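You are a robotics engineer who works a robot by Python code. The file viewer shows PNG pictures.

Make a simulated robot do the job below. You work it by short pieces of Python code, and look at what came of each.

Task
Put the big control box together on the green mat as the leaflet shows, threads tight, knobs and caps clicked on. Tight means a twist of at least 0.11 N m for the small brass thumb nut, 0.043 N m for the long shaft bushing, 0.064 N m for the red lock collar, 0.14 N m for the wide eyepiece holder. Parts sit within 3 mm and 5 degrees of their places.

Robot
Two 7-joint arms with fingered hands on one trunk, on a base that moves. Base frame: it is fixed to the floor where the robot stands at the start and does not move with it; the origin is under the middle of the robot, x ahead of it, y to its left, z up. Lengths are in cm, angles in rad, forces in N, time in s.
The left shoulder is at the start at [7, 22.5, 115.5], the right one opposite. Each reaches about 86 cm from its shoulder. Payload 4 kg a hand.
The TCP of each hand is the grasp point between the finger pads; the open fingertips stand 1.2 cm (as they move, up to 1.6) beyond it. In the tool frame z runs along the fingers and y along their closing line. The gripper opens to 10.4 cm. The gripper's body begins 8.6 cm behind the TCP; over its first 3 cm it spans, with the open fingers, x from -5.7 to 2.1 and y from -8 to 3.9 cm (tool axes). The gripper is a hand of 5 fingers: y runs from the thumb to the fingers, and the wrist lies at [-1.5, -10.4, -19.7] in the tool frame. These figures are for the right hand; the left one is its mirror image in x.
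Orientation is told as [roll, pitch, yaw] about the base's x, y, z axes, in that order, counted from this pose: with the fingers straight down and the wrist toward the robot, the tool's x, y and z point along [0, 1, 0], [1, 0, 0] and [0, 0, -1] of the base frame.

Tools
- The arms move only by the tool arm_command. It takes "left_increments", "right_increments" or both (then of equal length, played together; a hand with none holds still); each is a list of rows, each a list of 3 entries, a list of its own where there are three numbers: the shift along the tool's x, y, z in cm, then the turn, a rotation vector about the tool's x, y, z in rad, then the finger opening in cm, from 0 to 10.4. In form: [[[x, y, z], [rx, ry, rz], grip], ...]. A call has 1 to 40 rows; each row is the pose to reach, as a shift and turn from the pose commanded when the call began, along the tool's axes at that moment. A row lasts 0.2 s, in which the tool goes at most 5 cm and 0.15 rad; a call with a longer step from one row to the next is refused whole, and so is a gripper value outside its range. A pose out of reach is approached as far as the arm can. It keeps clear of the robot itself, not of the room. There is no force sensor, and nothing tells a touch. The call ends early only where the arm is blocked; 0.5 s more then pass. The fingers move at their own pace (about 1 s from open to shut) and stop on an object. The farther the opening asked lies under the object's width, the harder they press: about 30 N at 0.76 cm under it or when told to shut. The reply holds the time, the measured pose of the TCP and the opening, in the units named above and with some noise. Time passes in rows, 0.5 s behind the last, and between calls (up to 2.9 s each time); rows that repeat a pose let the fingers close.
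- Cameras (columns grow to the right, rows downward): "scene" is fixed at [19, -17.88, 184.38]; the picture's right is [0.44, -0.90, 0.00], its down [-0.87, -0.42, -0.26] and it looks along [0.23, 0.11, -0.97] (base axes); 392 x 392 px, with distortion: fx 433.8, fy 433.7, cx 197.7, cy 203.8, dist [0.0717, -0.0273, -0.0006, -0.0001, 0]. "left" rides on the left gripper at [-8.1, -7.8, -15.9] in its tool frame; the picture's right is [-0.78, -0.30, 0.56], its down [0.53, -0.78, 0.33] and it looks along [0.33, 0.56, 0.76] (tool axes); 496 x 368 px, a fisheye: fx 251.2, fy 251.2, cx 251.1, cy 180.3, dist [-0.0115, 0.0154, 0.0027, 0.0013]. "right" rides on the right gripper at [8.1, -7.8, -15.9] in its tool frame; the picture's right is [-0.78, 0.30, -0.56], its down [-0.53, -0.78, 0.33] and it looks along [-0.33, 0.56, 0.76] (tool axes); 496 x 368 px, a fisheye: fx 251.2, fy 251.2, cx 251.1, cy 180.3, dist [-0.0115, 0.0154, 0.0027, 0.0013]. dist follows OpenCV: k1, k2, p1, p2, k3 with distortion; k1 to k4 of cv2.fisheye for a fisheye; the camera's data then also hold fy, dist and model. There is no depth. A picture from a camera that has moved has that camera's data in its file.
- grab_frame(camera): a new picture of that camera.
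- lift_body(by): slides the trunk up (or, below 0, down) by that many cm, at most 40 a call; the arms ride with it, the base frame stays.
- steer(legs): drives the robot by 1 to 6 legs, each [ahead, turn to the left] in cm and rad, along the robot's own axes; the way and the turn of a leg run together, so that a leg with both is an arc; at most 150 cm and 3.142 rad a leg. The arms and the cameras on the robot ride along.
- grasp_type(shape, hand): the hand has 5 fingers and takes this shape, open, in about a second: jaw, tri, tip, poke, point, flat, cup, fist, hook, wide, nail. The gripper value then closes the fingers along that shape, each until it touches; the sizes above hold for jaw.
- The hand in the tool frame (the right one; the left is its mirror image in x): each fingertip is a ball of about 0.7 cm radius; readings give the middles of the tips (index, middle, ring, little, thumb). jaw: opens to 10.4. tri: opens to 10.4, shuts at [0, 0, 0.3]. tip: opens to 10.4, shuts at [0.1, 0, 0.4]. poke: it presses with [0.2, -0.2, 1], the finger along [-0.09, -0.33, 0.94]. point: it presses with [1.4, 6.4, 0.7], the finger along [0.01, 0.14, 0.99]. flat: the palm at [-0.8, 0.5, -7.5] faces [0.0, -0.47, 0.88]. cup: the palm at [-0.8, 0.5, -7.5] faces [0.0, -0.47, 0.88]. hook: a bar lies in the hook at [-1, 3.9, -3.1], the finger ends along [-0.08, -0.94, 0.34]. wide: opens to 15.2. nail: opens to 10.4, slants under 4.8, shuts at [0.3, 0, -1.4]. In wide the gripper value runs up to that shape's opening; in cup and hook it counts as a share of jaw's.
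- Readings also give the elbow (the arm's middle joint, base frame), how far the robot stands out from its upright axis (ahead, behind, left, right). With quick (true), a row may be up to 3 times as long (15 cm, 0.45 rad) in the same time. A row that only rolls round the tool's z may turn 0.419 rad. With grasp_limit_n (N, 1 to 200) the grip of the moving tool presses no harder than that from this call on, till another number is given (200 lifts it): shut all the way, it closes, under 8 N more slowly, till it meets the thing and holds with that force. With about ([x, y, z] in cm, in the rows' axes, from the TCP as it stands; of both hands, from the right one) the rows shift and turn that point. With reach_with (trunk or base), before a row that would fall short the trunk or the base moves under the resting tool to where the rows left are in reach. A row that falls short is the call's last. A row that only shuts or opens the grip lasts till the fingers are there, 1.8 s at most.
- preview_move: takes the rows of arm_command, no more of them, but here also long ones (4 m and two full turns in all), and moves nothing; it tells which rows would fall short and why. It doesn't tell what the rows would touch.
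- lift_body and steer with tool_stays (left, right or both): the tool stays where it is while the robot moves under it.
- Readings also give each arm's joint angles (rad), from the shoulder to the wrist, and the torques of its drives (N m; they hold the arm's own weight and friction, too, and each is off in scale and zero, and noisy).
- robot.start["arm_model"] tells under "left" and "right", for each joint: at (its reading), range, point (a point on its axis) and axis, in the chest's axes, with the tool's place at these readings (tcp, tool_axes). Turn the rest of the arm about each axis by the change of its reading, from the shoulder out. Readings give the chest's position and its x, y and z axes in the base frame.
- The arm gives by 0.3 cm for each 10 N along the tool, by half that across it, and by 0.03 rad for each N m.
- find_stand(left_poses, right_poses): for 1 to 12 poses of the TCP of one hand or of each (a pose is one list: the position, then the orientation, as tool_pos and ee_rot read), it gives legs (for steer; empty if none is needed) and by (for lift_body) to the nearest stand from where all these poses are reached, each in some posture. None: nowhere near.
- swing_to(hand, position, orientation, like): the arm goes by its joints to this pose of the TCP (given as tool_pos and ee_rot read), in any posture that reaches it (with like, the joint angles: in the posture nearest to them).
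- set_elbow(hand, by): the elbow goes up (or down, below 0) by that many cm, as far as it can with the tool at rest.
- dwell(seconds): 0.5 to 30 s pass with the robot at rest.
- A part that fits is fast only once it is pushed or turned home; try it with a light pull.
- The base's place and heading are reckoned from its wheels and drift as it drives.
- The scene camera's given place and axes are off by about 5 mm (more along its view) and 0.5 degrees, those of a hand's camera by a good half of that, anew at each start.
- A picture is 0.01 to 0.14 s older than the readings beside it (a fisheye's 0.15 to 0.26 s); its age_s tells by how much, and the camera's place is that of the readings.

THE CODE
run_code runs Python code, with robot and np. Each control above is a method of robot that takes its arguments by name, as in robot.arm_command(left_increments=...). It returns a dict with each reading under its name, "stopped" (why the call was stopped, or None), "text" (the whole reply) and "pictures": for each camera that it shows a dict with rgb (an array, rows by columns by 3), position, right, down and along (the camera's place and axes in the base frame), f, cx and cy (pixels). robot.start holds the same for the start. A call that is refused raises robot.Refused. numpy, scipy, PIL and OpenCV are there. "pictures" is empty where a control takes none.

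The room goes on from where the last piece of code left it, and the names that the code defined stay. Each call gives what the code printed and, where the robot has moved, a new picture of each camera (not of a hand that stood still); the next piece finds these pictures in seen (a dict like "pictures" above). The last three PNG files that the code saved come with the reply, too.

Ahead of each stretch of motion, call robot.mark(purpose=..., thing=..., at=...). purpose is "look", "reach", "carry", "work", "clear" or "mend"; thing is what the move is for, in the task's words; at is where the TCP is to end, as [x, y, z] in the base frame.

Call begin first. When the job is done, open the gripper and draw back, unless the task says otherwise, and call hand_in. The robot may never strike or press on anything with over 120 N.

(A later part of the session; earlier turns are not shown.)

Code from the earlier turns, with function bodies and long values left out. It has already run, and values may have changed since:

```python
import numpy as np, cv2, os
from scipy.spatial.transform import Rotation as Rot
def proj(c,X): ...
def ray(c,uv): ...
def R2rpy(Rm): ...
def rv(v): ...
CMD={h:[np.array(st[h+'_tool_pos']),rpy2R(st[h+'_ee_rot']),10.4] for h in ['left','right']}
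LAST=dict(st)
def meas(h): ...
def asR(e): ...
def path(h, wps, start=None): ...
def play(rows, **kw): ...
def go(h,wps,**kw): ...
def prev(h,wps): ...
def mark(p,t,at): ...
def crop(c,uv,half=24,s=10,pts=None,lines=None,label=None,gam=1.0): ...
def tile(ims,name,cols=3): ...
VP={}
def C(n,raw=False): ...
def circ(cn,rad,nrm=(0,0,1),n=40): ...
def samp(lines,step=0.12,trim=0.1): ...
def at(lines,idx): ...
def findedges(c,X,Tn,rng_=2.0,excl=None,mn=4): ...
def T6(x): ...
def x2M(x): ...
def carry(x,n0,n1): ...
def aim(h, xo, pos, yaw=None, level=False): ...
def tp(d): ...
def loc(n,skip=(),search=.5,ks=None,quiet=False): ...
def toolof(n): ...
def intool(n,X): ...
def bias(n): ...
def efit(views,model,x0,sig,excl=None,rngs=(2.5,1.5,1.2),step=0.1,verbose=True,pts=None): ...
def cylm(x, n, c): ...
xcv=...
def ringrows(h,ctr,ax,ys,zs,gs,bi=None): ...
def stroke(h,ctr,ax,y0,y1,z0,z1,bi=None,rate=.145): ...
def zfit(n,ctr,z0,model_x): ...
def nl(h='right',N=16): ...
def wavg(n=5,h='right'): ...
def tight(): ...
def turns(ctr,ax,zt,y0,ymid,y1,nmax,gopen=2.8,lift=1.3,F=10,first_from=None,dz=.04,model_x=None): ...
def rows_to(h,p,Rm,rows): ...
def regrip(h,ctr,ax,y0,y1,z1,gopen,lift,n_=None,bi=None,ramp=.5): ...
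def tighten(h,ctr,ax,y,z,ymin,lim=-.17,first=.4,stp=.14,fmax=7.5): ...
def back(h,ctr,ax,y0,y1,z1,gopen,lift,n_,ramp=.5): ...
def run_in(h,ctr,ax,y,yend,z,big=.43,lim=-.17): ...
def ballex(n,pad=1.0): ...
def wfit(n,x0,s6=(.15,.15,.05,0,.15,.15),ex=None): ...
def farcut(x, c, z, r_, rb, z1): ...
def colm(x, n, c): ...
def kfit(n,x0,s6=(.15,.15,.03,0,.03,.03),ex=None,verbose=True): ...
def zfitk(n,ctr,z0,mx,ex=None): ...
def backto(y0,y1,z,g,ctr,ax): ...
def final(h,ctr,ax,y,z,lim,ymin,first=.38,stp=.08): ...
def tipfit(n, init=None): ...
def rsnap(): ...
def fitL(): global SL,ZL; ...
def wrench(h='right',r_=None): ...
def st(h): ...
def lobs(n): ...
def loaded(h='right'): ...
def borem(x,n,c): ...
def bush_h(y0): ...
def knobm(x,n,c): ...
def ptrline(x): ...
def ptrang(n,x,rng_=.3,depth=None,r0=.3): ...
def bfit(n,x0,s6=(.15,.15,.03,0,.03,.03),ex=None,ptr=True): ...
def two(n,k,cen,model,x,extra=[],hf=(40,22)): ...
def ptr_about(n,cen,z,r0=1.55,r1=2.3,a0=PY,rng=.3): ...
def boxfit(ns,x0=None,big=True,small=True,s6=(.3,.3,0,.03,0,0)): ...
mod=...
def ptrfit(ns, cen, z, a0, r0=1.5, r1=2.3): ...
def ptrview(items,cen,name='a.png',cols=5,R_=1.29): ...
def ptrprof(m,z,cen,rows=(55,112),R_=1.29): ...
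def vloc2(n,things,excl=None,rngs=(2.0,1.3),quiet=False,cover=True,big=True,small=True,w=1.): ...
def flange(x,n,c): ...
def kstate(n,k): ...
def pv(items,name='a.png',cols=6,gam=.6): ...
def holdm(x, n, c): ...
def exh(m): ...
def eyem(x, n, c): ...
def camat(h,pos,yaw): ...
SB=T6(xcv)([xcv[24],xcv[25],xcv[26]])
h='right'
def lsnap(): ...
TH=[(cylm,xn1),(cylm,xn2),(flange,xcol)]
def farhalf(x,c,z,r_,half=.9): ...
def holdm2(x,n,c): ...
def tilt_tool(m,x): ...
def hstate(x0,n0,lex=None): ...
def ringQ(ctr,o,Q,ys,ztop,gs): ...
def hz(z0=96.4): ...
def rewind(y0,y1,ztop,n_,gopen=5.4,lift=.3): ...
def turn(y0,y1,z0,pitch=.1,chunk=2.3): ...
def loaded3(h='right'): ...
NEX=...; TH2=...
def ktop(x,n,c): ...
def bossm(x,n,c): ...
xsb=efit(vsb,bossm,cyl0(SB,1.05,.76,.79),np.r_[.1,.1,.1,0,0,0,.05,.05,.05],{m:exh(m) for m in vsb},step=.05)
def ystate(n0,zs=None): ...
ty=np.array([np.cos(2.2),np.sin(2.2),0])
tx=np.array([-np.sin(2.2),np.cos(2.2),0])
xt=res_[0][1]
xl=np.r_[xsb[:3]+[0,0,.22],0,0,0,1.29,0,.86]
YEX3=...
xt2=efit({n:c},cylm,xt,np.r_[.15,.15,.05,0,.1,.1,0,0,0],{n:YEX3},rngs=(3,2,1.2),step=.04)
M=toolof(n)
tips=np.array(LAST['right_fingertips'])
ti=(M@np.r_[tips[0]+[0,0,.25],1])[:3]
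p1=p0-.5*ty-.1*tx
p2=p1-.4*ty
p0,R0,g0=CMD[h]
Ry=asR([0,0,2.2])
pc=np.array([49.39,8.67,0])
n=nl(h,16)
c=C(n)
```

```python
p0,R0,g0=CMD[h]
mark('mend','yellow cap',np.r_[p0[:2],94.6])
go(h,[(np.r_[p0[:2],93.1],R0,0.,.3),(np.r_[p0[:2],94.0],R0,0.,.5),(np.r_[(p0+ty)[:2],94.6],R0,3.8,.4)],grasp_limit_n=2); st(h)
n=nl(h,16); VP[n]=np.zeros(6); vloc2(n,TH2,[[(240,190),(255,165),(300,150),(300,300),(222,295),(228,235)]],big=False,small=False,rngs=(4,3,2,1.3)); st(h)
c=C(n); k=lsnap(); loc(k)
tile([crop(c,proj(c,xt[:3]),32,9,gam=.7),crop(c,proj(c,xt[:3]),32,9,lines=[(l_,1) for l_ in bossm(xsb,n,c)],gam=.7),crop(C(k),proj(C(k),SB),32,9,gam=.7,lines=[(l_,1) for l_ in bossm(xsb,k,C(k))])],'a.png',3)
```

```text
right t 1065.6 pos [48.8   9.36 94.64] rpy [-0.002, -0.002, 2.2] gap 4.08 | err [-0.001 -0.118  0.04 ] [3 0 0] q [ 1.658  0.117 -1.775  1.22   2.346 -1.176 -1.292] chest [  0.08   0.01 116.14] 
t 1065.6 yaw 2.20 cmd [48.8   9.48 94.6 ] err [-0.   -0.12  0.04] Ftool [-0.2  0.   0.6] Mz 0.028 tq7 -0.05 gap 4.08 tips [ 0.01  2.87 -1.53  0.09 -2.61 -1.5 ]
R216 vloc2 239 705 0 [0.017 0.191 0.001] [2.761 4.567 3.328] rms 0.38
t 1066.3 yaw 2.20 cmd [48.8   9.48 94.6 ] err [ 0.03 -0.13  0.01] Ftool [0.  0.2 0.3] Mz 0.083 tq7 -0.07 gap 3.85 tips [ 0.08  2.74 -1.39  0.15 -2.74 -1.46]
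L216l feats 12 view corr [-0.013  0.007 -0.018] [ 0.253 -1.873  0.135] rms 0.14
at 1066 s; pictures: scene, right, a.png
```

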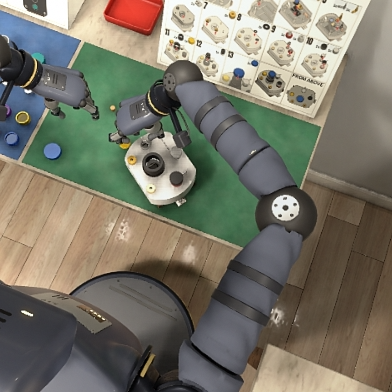

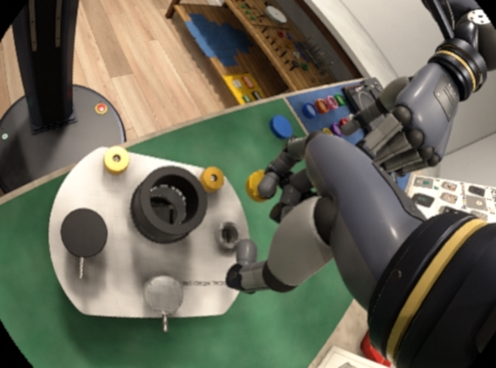

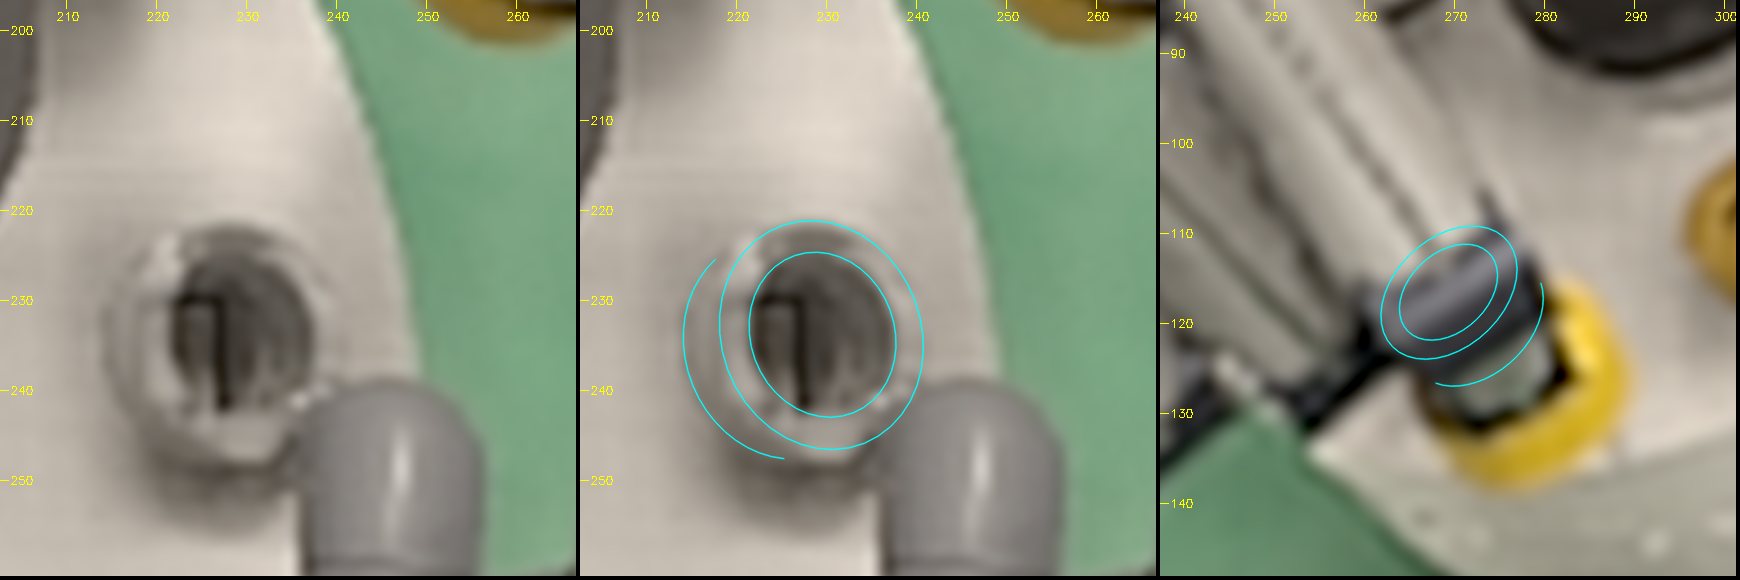

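```python
ck=C(k)
X_,e_=tp({n:(259,186),k:(277,126)}); print(X_,e_,intool(n,X_))
M=toolof(n); tips=np.array(LAST['right_fingertips']); ti=(M@np.r_[tips[0],1])[:3]
sc=robot.grab_frame(camera='scene')
tile([crop(c,(262,182),36,9,gam=.7,lines=[(circ(ti,.7,ti-c['position']),1)]),crop(ck,(276,122),24,13.5,gam=.7,lines=[(circ(ti,.7,ti-ck['position']),1)]+mod(xcv,k,ck))],'a.png',2)
```

```text
[47.049 11.795 95.005] 0.8 [ 0.077  3.31  -0.315]
at 1066 s; pictures: a.png
```

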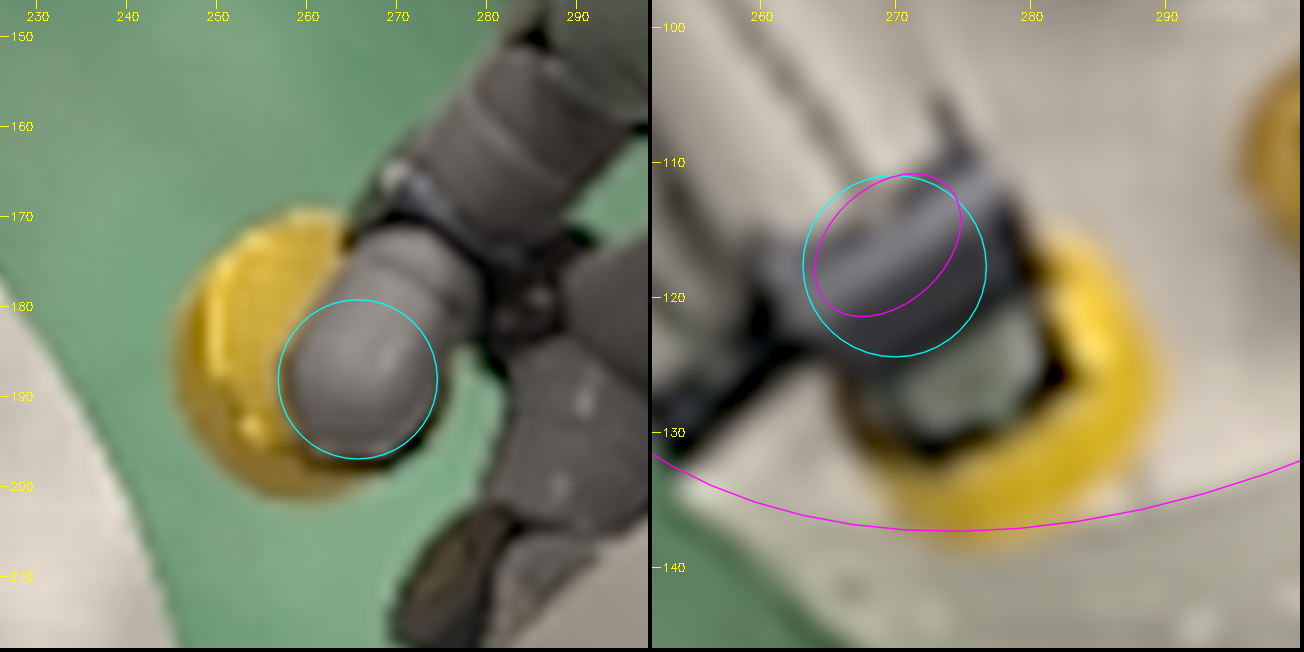

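```python
vloc2(k,TH[:1],[[(200,0),(295,0),(295,142),(200,142)]],big=False,small=False)
ck=C(k); c=C(n)
EXR=[[(264,168),(270,160),(285,160),(285,185),(276,188),(272,197),(266,199),(259,195),(256,186),(259,176)]]
EXL=[[(258,100),(281,105),(281,115),(284,126),(273,133.5),(267,127),(258,125)]]
res_=[]
for tl in (-.2,0,.2,.4):
    xp=np.r_[47.1,11.75,95.35,2.2,0,tl,1.29,0,.86]
    x=efit({n:c,k:ck},cylm,xp,np.r_[.3,.3,.3,0,.2,.2,0,0,0],{n:EXR,k:EXL},rngs=(4,2,1.2),step=.04,verbose=False); sc=0
    for m,cc,exx in((n,c,EXR),(k,ck,EXL)):
        L=cylm(x,m,cc); X,Tn=at(L,samp(L,.04)); e,nn,ok,gm=findedges(cc,X,Tn,1.2,exx); sc+=(ok&(np.abs(((proj(cc,X)-e)*nn).sum(1))<.5)).sum()
    res_.append((-sc,x)); print(tl,x[:6],intool(n,x[:3]),sc)
res_.sort(key=lambda a:a[0]); xs=res_[0][1]
tb=np.array(LAST['right_fingertips'])[0]; ball=(toolof(n)@np.r_[tb,1])[:3]
print('ball in cap frame',(np.linalg.inv(x2M(xs))@np.r_[ball,1])[:3])
def onx(m,uv,x0=.15):
    cc=C(m); Mi=np.linalg.inv(toolof(m)); o=(Mi@np.r_[cc['position'],1])[:3]; d=Mi[:3,:3]@ray(cc,np.array(uv,float)); return o+d*(x0-o[0])/d[0]
print('index ball, joint',onx(n,(265.7,188)),onx(n,(275,171)),onx(n,(289,150)))
tile([crop(c,(262,182),30,10,gam=.7,lines=cylm(xs,n,c)),crop(ck,(276,122),20,15,gam=.7,lines=cylm(xs,k,ck))],'a.png',2)
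```

```text
L216l vloc2 163 85 12 [ 0.016  0.007 -0.103] [-0.013 -1.414 -0.331] rms 0.33
-0.2 [46.983 11.806 95.512  2.2   -0.132 -0.149] [ 0.123  3.361 -0.822] 314
0 [46.984 11.805 95.512  2.2   -0.13  -0.147] [ 0.122  3.36  -0.822] 321
0.2 [46.984 11.804 95.513  2.2   -0.127 -0.146] [ 0.123  3.359 -0.824] 325
0.4 [46.983 11.803 95.512  2.2   -0.137 -0.137] [ 0.124  3.359 -0.822] 321
ball in cap frame [-0.536 -0.114  0.637]
index ball, joint [ 0.15   2.656 -1.515] [ 0.15   4.126 -2.122] [ 0.15   5.802 -3.315]
at 1066 s; pictures: a.png
```

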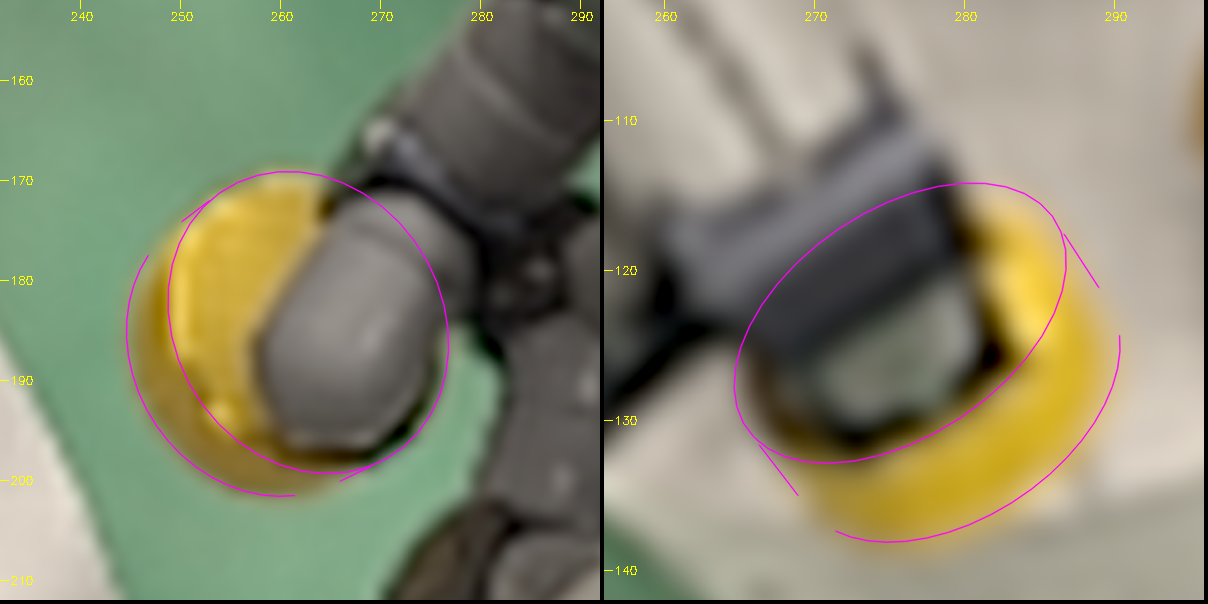

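```python
xs0,ns0=xs.copy(),n
SBc=np.array([49.33,8.33,92.88])
pt,Rt=aim(h,xs,SBc+[0,0,.86+.55],None,True); print(pt,R2rpy(Rt))
p0,R0,g0=CMD[h]
wps=[(pt+[0,0,.9],Rt,None,1.0,.06),(pt,Rt,None,.45)]
Rr=rv(.33*np.cross([0,0,1.],ty))@Rt; Bw=(toolof(n)@np.r_[tb,1])[:3]
print('roll preview'); prev(h,wps+[(pt+[0,0,.3],Rr,None)])
mark('mend','yellow cap',pt)
go(h,wps)
def cstate(x0,n0,s3=.15,st_=.1):
    m=nl(h,16); VP[m]=np.zeros(6); vloc2(m,TH2,[[(240,175),(255,160),(300,150),(300,300),(222,295),(228,235)]],big=False,small=False,rngs=(4,3,2,1.3)); st(h)
    k=lsnap(); loc(k); vloc2(k,TH[:1],[[(200,0),(295,0),(295,142),(200,142)]],big=False,small=False)
    xp=carry(x0,n0,m); print('carried',xp[:3]-xsb[:3],xp[4:6]); c=C(m); ck=C(k)
    sh=proj(ck,xp[:3])-proj(C('L216l'),xs0[:3]); exl=[[(u+sh[0],v+sh[1]) for u,v in EXL[0]]]
    x=efit({m:c,k:ck},cylm,xp,np.r_[s3,s3,s3,0,st_,st_,0,0,0],{m:EXR,k:exl},rngs=(3,2,1.2),step=.04,verbose=False)
    print('top',x[:3]-xsb[:3],'bottom',T6(x)([0,0,-.86])-xsb[:3],x[4:6],'tool',intool(m,x[:3]))
    ims=[]
    for q,cc,hf in((m,c,30),(k,ck,20)): ims+=[crop(cc,proj(cc,x[:3]),hf,240/hf,gam=.7,label=q),crop(cc,proj(cc,x[:3]),hf,240/hf,gam=.7,lines=cylm(x,q,cc)+[(l_,1) for l_ in bossm(xsb,q,cc)])]
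    tile(ims,'a.png',2); return x,m,k
x_,n,k=cstate(xs0,ns0)
```

```text
[51.136  5.87  93.81 ] [0.128 0.146 2.209]
roll preview
preview right every row is in reach
right t 1067.9 pos [51.16  5.83 93.91] rpy [0.125, 0.144, 2.204] gap 3.85 | err [ 0.024 -0.04   0.1  ] [ 3 -1 -5] q [ 1.676  0.051 -1.827  1.058  2.307 -1.36  -1.279] chest [  0.09  -0.01 116.14] 
R217 vloc2 192 704 0 [-0.082  0.248  0.049] [2.618 2.662 3.389] rms 0.33
t 1068.4 yaw 2.21 cmd [51.14  5.87 93.81] err [ 0.02 -0.03  0.11] Ftool [ 0.1 -0.2  0.1] Mz -0.014 tq7 -0.02 gap 3.85 tips [ 0.08  2.74 -1.39  0.15 -2.74 -1.46]
L217l feats 11 view corr [-0.006  0.009 -0.02 ] [ 0.282 -1.752  0.194] rms 0.11
L217l vloc2 164 91 11 [-0.003  0.037 -0.116] [ 0.53  -0.801 -0.162] rms 0.3
carried [-0.036 -0.012  1.354] [0.001 0.002]
top [-0.033 -0.011  1.355] bottom [ 0.061 -0.042  0.5  ] [-0.067  0.094] tool [ 0.12   3.358 -0.824]
at 1068 s; pictures: scene, right, a.png
```

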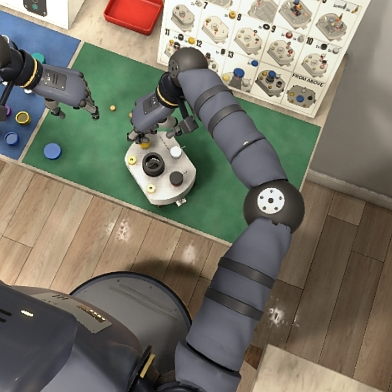

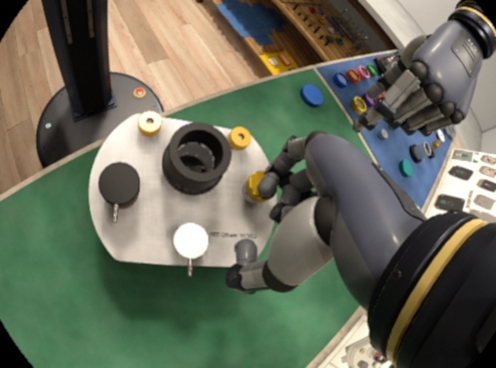

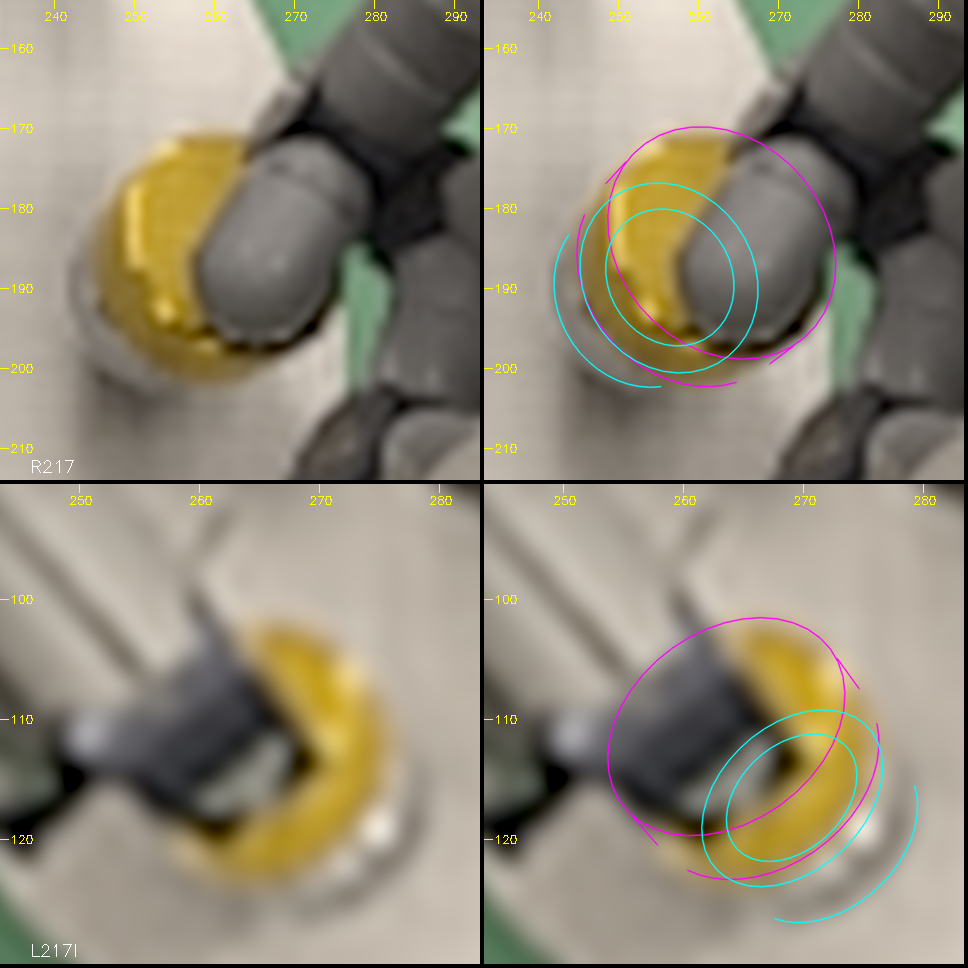

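```python
p0,R0,g0=CMD[h]; xs1,ns1=x_.copy(),n; xs1[4:6]*=.5
go(h,[(p0+[-.01,-.04,-.4],R0,None,.2),(p0+[-.01,-.04,-.82],R0,None,.11)]); st(h)
x_,n,k=cstate(xs1,ns1)
```

```text
right t 1070.2 pos [51.06  5.88 93.01] rpy [0.123, 0.145, 2.204] gap 3.73 | err [-0.066  0.05   0.02 ] [ 4 -4 -5] q [ 1.66   0.051 -1.829  1.058  2.297 -1.349 -1.283] chest [  0.07   0.02 116.14] 
t 1070.2 yaw 2.21 cmd [51.13  5.83 92.99] err [-0.07  0.05  0.02] Ftool [-0.3 -0.5  0.8] Mz 0.015 tq7 -0.06 gap 3.73 tips [ 0.14  2.57 -1.39  0.15 -2.74 -1.46]
R218 vloc2 187 709 0 [ 0.023  0.215 -0.038] [3.044 3.515 3.767] rms 0.34
t 1070.8 yaw 2.21 cmd [51.13  5.83 92.99] err [-0.07  0.05  0.02] Ftool [-0.1 -0.6  0.2] Mz -0.009 tq7 -0.03 gap 3.73 tips [ 0.14  2.57 -1.39  0.15 -2.74 -1.46]
L218l feats 11 view corr [-0.009  0.01  -0.018] [ 0.2   -1.788  0.043] rms 0.11
L218l vloc2 162 90 11 [-0.005  0.023 -0.1  ] [ 0.231 -1.017 -0.289] rms 0.3
carried [-0.039 -0.027  0.501] [-0.034  0.045]
top [-0.037 -0.017  0.395] bottom [ 0.124  0.05  -0.447] [-0.199  0.048] tool [ 0.101  3.38  -0.721]
at 1071 s; pictures: scene, right, a.png
```

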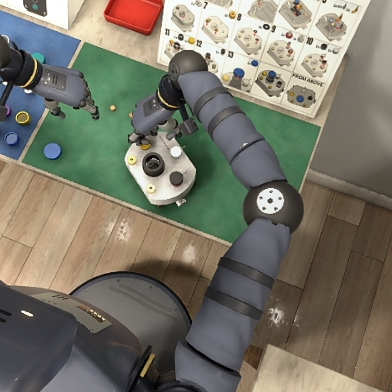

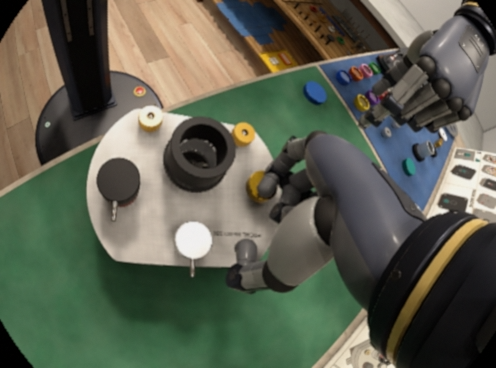

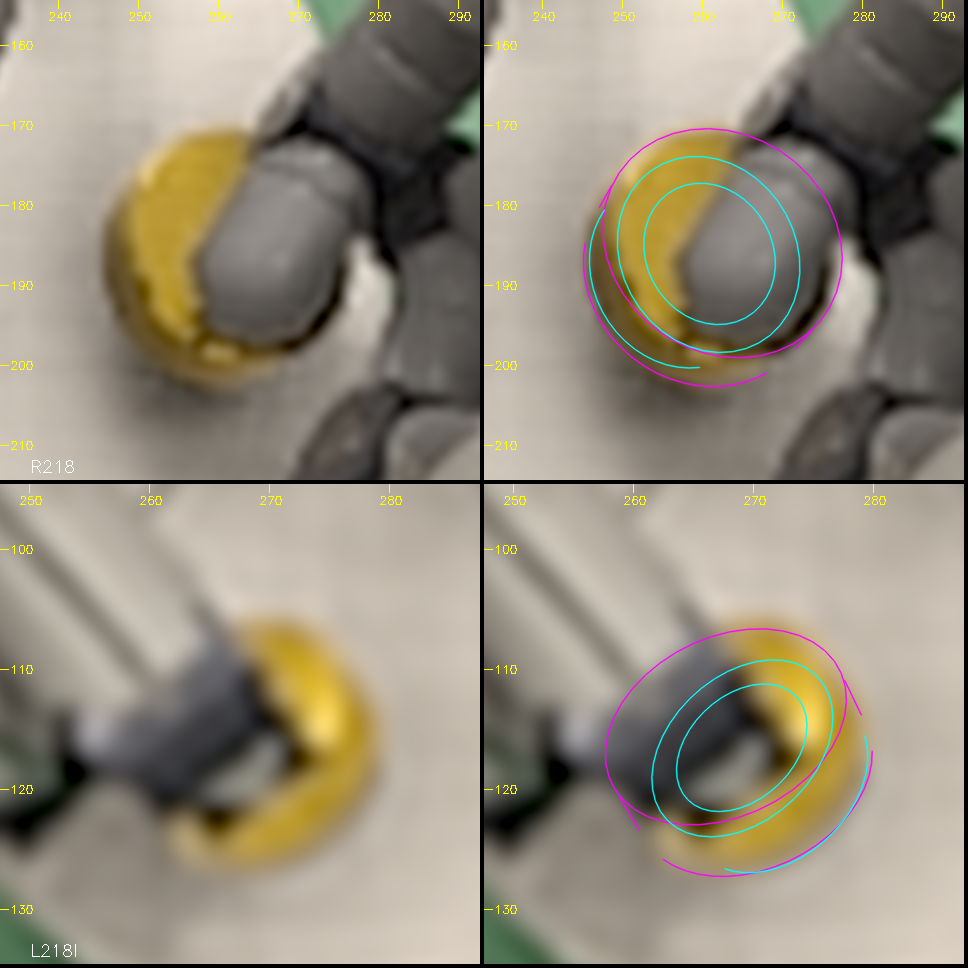

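```python
p0,R0,g0=CMD[h]
go(h,[(p0+[0,0,-.55],R0,None,.12)]); st(h)
x_,n,k=cstate(xs1,ns1)
```

```text
right t 1072.2 pos [51.09  5.8  92.52] rpy [0.121, 0.141, 2.205] gap 3.73 | err [-0.036 -0.03   0.08 ] [ 8 -3 -3] q [ 1.669  0.047 -1.855  1.056  2.325 -1.335 -1.299] chest [ -0.06   0.03 116.11] 
t 1072.2 yaw 2.21 cmd [51.13  5.83 92.44] err [-0.04 -0.03  0.08] Ftool [-0.2 -0.9  4.5] Mz 0.006 tq7 -0.09 gap 3.73 tips [ 0.17  2.63 -1.33  0.15 -2.74 -1.46]
R219 vloc2 183 703 0 [-0.004  0.125 -0.086] [4.972 4.373 3.563] rms 0.34
t 1072.7 yaw 2.21 cmd [51.13  5.83 92.44] err [-0.02 -0.04  0.08] Ftool [-0.1 -0.5  4.7] Mz -0.020 tq7 -0.07 gap 3.73 tips [ 0.17  2.63 -1.33  0.15 -2.74 -1.46]
L219l feats 11 view corr [-0.008  0.009 -0.017] [ 0.256 -1.667  0.038] rms 0.11
L219l vloc2 163 88 11 [ 0.006  0.013 -0.095] [ 0.143 -1.076 -0.37 ] rms 0.32
carried [-0.055  0.028  0.139] [-0.035  0.041]
top [-0.004 -0.057  0.278] bottom [ 0.129 -0.107 -0.57 ] [-0.091  0.139] tool [ 0.144  3.242 -0.946]
at 1073 s; pictures: scene, right, a.png
```

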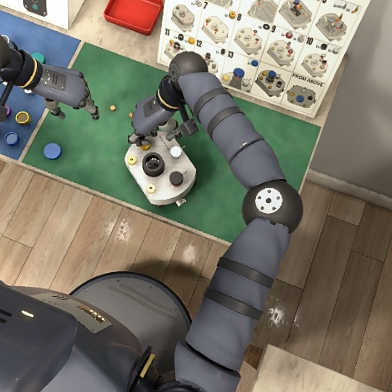

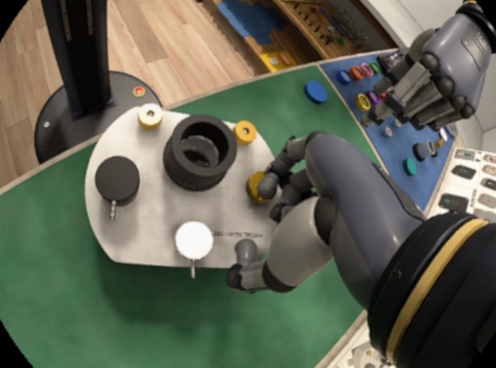

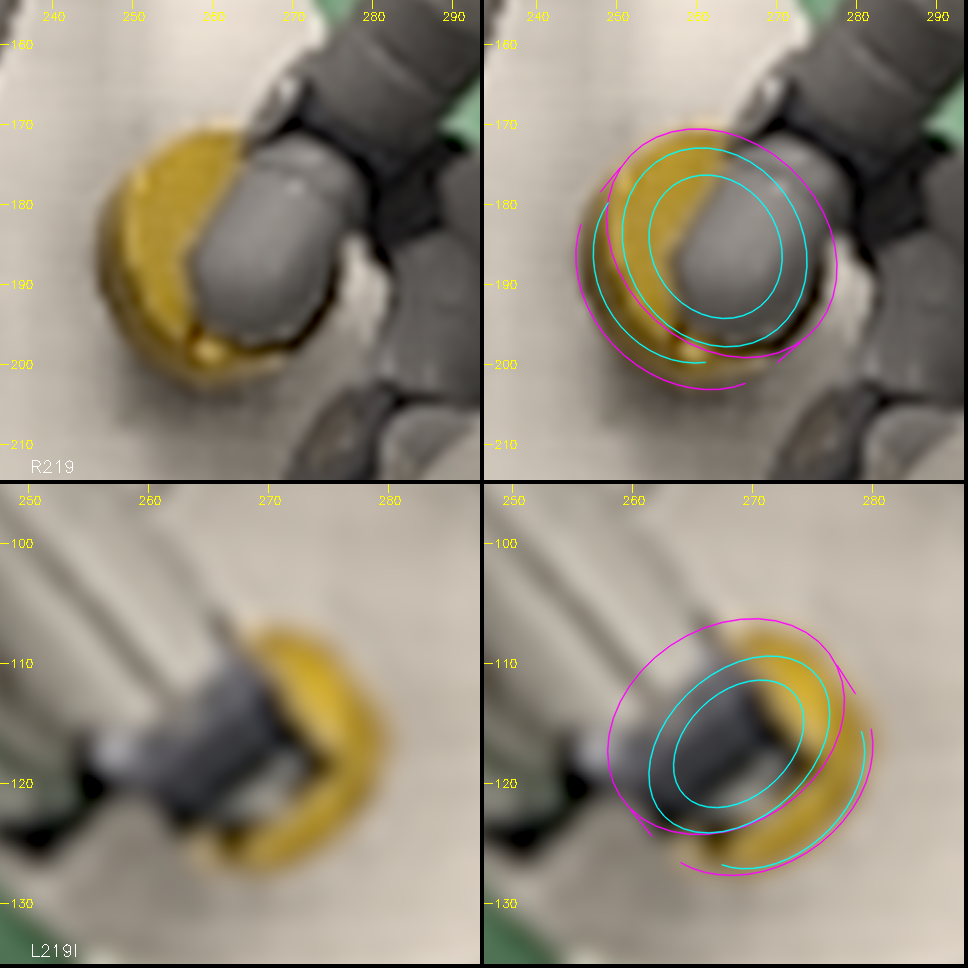

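```python
p0,R0,g0=CMD[h]; tb=np.array([.13,2.65,-1.38]); Bw=p0+R0@tb; ax_=np.cross([0,0,1.],ty)
R1=rv((.146+.22)*ax_)@asR([0,0,2.2]); print(R2rpy(R1),R2rpy(rv(.146*ax_)@asR([0,0,2.2])))
d=Rot.from_matrix(R1@R0.T).as_rotvec(); rows=[]
for u_ in np.arange(1,7)/6:
    Rk=rv(d*u_)@R0; rows.append((Bw+.08*u_*ty-Rk@tb,Rk,g0))
play({h:rows}); st(h)
def cview(x0):
    m=nl(h,16); VP[m]=np.zeros(6); vloc2(m,TH2,[[(240,175),(255,160),(300,150),(300,300),(222,295),(228,235)]],big=False,small=False,rngs=(4,3,2,1.3)); st(h)
    k=lsnap(); loc(k); ims=[]
    for q,hf in((m,32),(k,22)):
        cc=C(q); ims+=[crop(cc,proj(cc,x0[:3]),hf,240/hf,gam=.7,label=q),crop(cc,proj(cc,x0[:3]),hf,240/hf,gam=.7,lines=[(l_,1) for l_ in cylm(x0,q,cc)])]
    b_=(toolof(m)@np.r_[LAST['right_fingertips'][0],1])[:3]-xsb[:3]; print('ball rel boss',np.round([b_@tx,b_@ty,b_[2]],2))
    tile(ims,'a.png',2); return m,k
n,k=cview(xl)
```

```text
[0.    0.366 2.2  ] [0.    0.146 2.2  ]
t 1074.2 yaw 2.20 cmd [51.29  5.87 93.09] err [-0.16 -0.09  0.3 ] Ftool [-0.9  2.2  7.9] Mz 0.031 tq7 -0.12 gap 3.73 tips [ 0.07  2.73 -1.32  0.15 -2.74 -1.46]
R220 vloc2 241 671 0 [-0.08   0.095 -0.103] [4.383 6.92  3.004] rms 0.4
t 1074.7 yaw 2.20 cmd [51.29  5.87 93.09] err [-0.16 -0.08  0.3 ] Ftool [-0.9  1.9  8.5] Mz -0.006 tq7 -0.09 gap 3.74 tips [ 0.07  2.73 -1.32  0.15 -2.74 -1.46]
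L220l feats 14 view corr [-0.021  0.028 -0.026] [-1.144 -2.917 -0.565] rms 0.26
ball rel boss [ 0.01 -0.41  0.94]
at 1075 s; pictures: scene, right, a.png
```

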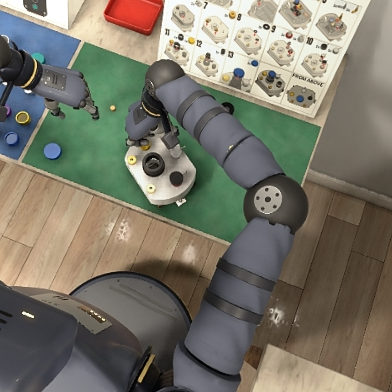

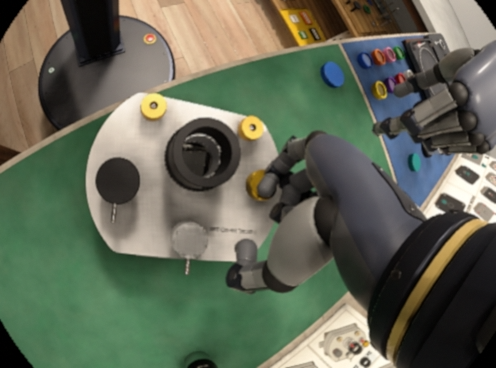

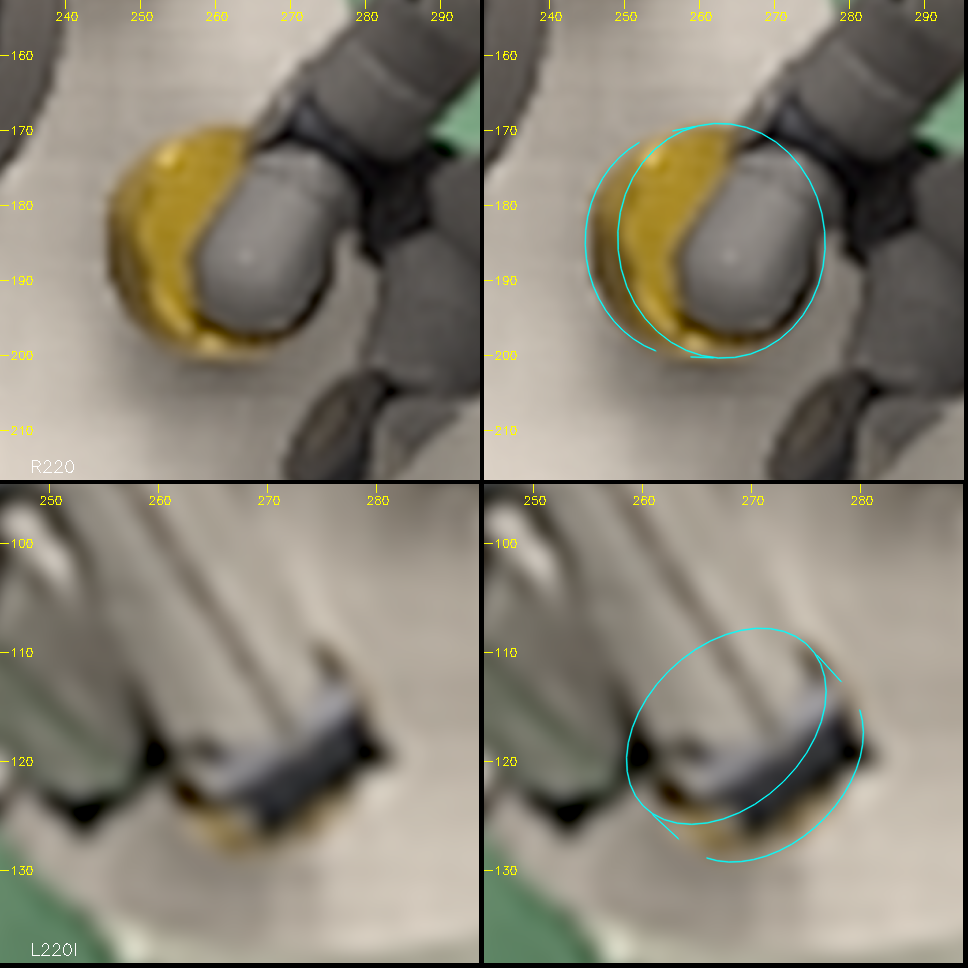

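```python
p0,R0,g0=CMD[h]
mark('work','yellow cap',p0+[0,0,-.25])
go(h,[(p0-.12*ty+[0,0,-.25],R0,None,.13)]); st(h)
go(h,[(p0-.15*ty+[0,0,.35],R0,None,.2)]); st(h)
go(h,[(p0-.15*ty+[0,0,.55],R0,None,.1)]); st(h)
go(h,[(p0-.15*ty+[0,0,.9],R0,None,.12)]); st(h)
n,k=cview(xl)
```

```text
right t 1075.7 pos [51.18  5.85 93.37] rpy [-0.005, 0.346, 2.196] gap 3.81 | err [-0.177  0.081  0.535] [19  8 -2] q [ 1.792  0.049 -1.936  1.251  2.185 -1.182 -1.169] chest [ -0.08   0.08 116.06] 
t 1075.7 yaw 2.20 cmd [51.36  5.77 92.84] err [-0.18  0.08  0.53] Ftool [ 0.3  1.4 12.1] Mz 0.082 tq7 -0.17 gap 3.81 tips [ 0.08  2.62 -1.31  0.15 -2.74 -1.46]
right t 1077.0 pos [51.29  5.85 93.45] rpy [0.0, 0.357, 2.199] gap 3.86 | err [-0.085  0.105  0.015] [ 7  5 -1] q [ 1.796  0.044 -1.934  1.25   2.18  -1.192 -1.164] chest [ -0.02   0.07 116.05] 
t 1077.0 yaw 2.20 cmd [51.37  5.75 93.44] err [-0.08  0.1   0.01] Ftool [-1.1 -2.3  2.8] Mz -0.048 tq7 -0.06 gap 3.86 tips [ 0.18  2.7  -1.32  0.15 -2.74 -1.46]
right t 1077.7 pos [51.26  5.83 93.46] rpy [0.003, 0.361, 2.199] gap 3.82 | err [-0.115  0.085 -0.175] [ 2  5 -2] q [ 1.798  0.044 -1.936  1.253  2.178 -1.192 -1.159] chest [  0.02   0.08 116.05] 
t 1077.7 yaw 2.20 cmd [51.37  5.75 93.64] err [-0.11  0.08 -0.18] Ftool [-0.7 -3.4 -0.3] Mz -0.035 tq7 -0.04 gap 3.82 tips [ 0.18  2.7  -1.32  0.15 -2.74 -1.46]
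right t 1078.7 pos [51.38  5.64 93.62] rpy [0.004, 0.368, 2.202] gap 3.84 | err [ 0.005 -0.105 -0.365] [-4  2  1] q [ 1.801  0.042 -1.936  1.253  2.173 -1.197 -1.155] chest [  0.18  -0.03 116.07] 
t 1078.7 yaw 2.20 cmd [51.37  5.75 93.99] err [ 0.01 -0.11 -0.37] Ftool [-0.7 -5.2 -7. ] Mz -0.062 tq7 0.02 gap 3.84 tips [ 0.18  2.7  -1.32  0.15 -2.74 -1.46]
R221 vloc2 245 692 0 [ 0.024  0.13  -0.036] [4.213 5.23  6.117] rms 0.4
t 1079.2 yaw 2.20 cmd [51.37  5.75 93.99] err [ 0.05 -0.12 -0.35] Ftool [ 0.1 -5.1 -8.1] Mz 0.043 tq7 -0.05 gap 3.79 tips [ 0.13  2.61 -1.31  0.15 -2.74 -1.46]
L221l feats 12 view corr [-0.025  0.039 -0.027] [-1.785 -3.008 -0.301] rms 0.16
ball rel boss [ 0.   -0.71  1.12]
at 1079 s; pictures: scene, a.png
```

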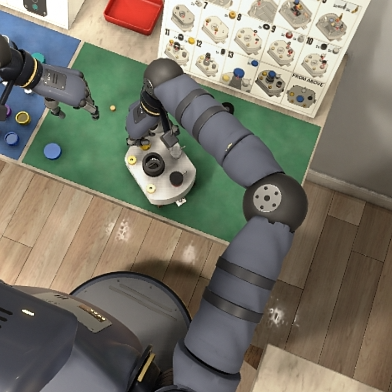

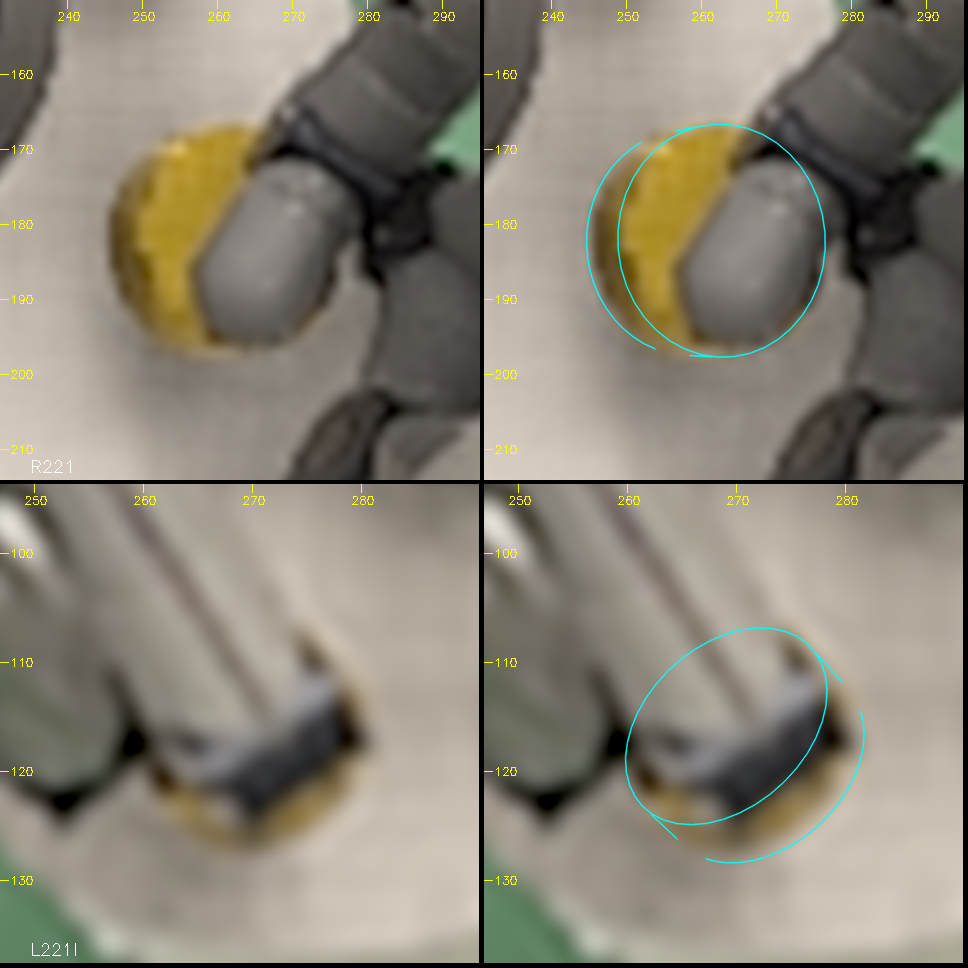

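```python
def fw():
    w=wrench(h); return np.round([w[:3]@tx,w[:3]@ty,w[2]],1)
p0,R0,g0=CMD[h]; pz=np.r_[p0[:2],93.5]
mark('mend','yellow cap',pz-1.2*ty)
go(h,[(pz,R0,None,.25)]); print(fw())
for i in range(1,4):
    play({h:path(h,[(pz-.25*i*ty,R0,None,.125)])}); f=fw(); print(i,f,meas(h)[0],LAST['right_fingertips'][0])
    if abs(f[1])>8: break
n,k=cview(xl)
```

```text
right t 1080.1 pos [51.41  5.63 93.67] rpy [-0.004, 0.363, 2.198] gap 3.66 | err [ 0.035 -0.115  0.17 ] [ 5 -1 -1] q [ 1.799  0.045 -1.932  1.253  2.171 -1.194 -1.157] chest [ -0.03  -0.03 116.02] 
[ 0.4  0.3 -2.7]
1 [ 0.6 -1.7 -4.6] [51.35  5.54 93.75] [0.06, 2.72, -1.37]
2 [-0.3 -1.7 -4.6] [51.5   5.36 93.72] [0.06, 2.72, -1.37]
3 [ 0.2 -1.8 -3.8] [51.64  5.2  93.71] [0.1, 2.51, -1.44]
R222 vloc2 242 700 0 [-0.012  0.107 -0.021] [3.027 6.986 3.587] rms 0.41
t 1083.4 yaw 2.20 cmd [51.82  5.14 93.5 ] err [-0.23 -0.04  0.18] Ftool [0.  0.4 3.3] Mz -0.066 tq7 0.03 gap 3.71 tips [ 0.18  2.57 -1.44  0.15 -2.74 -1.46]
L222l feats 13 view corr [-0.015  0.025 -0.022] [-0.987 -2.298 -0.622] rms 0.21
ball rel boss [ 0.11 -1.43  1.18]
at 1084 s; pictures: scene, right, a.png
```

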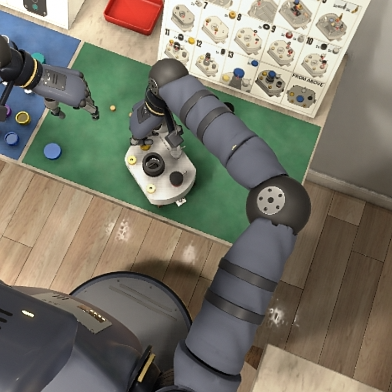

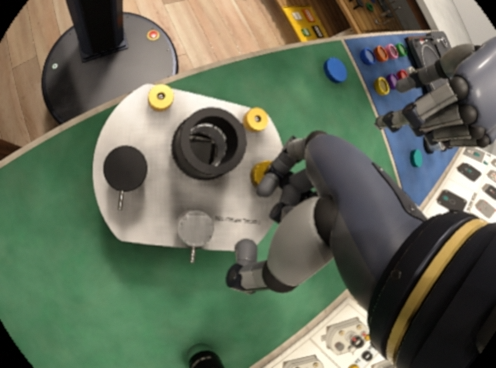

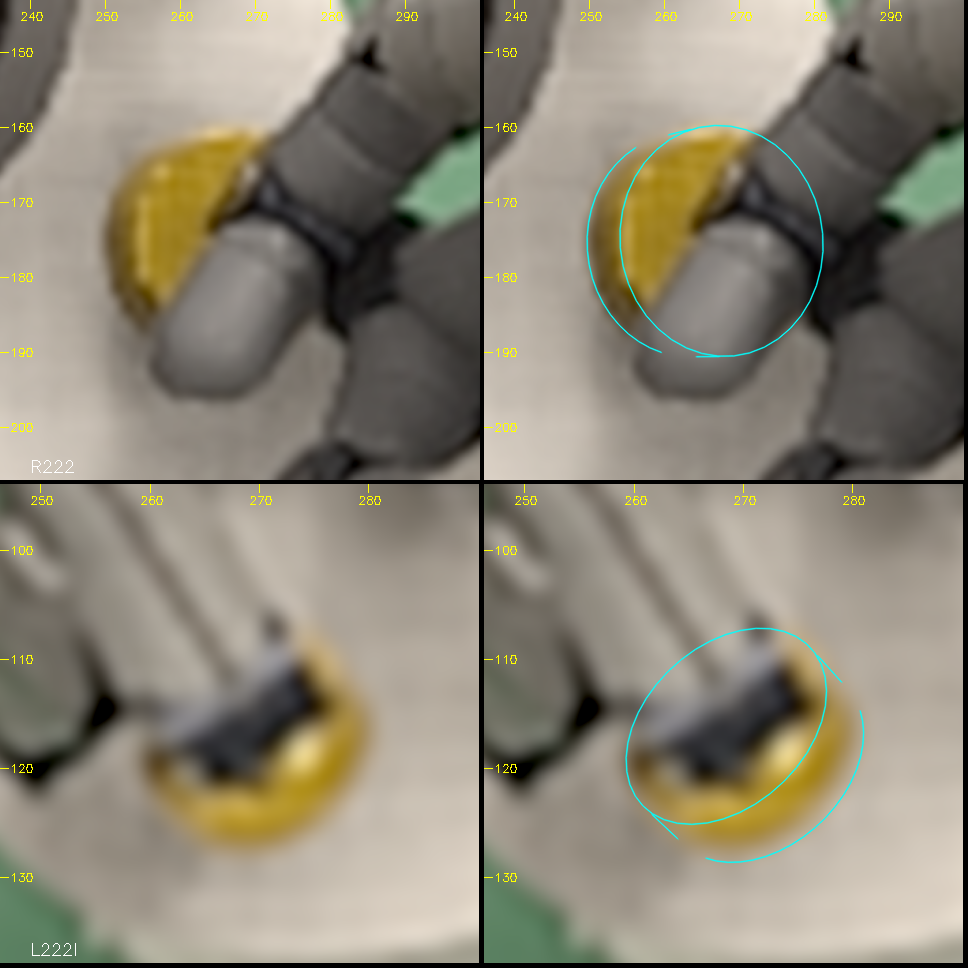

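```python
p0,R0,g0=CMD[h]
mark('work','yellow cap',p0+[0,0,-.5])
go(h,[(p0+[0,0,-.5],R0,None,.17)]); print(fw())
go(h,[(p0+[0,0,.2],R0,None,.25),(p0+[0,0,.4],R0,None,.2)]); f=fw(); print(f)
if f[2]<2:
    Ry=asR([0,0,2.2]); pc=np.array([49.39,8.67,94.3])
    mark('clear','yellow cap',pc)
    go(h,[(p0+[0,0,1.3],R0,None,.5),(pc+[.5,-.7,.4],Ry,4.0,1.,.1),(pc,Ry,4.0,.6)]); print(fw())
    n=nl(h,16); VP[n]=np.zeros(6); vloc2(n,TH2,[[(240,200),(255,160),(300,150),(300,300),(222,295),(228,240)]],big=False,small=False,rngs=(4,3,2,1.3)); print(bias(n))
    c=C(n)
    for zt in (.2,):
        xY=efit({n:c},cylm,xl,np.r_[.03,.03,.2,0,.04,.04,.03,0,0],{n:[[(232,238),(262,238),(262,285),(225,285)]]},rngs=(3,2,1.2),step=.04); print(xY[:3]-xsb[:3],intool(n,xY[:3]))
    tile([crop(c,proj(c,xl[:3]),32,9,gam=.7),crop(c,proj(c,xl[:3]),32,9,lines=cylm(xY,n,c),gam=.7)],'a.png',2)
```

```text
right t 1084.9 pos [51.63  5.21 93.48] rpy [-0.006, 0.356, 2.198] gap 3.7 | err [-0.186  0.071  0.48 ] [11  1  0] q [ 1.787  0.059 -1.927  1.248  2.166 -1.197 -1.175] chest [  0.01   0.13 116.  ] 
[-0.  -0.7 -9.5]
right t 1086.2 pos [51.71  5.12 93.92] rpy [-0.002, 0.365, 2.198] gap 4.0 | err [-0.106 -0.019  0.02 ] [ 2 -1 -1] q [ 1.796  0.058 -1.923  1.25   2.164 -1.21  -1.168] chest [ -0.01   0.04 115.98] 
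[ 0.1 -0.3 -0.2]
right t 1088.1 pos [49.22  8.48 94.39] rpy [0.002, 0.002, 2.2] gap 4.0 | err [-0.17 -0.19  0.09] [-3  0  0] q [ 1.653  0.127 -1.766  1.206  2.339 -1.203 -1.304] chest [  0.01   0.06 115.96] 
[-0.3  0.1 -0.6]
R223 vloc2 218 708 0 [-0.113  0.112 -0.015] [3.86  3.219 3.439] rms 0.38
[-0.212  0.3   -0.017]
fit [49.331  8.373 93.097  0.     0.001 -0.042  1.261  0.     0.86 ] 
  sd [0.006 0.029 0.045 0.    0.01  0.012 0.005 0.    0.   ] rms 0.58 n 284
[-0.012  0.     0.217] [0.215 0.159 1.222]
at 1089 s; pictures: scene, right, a.png
```

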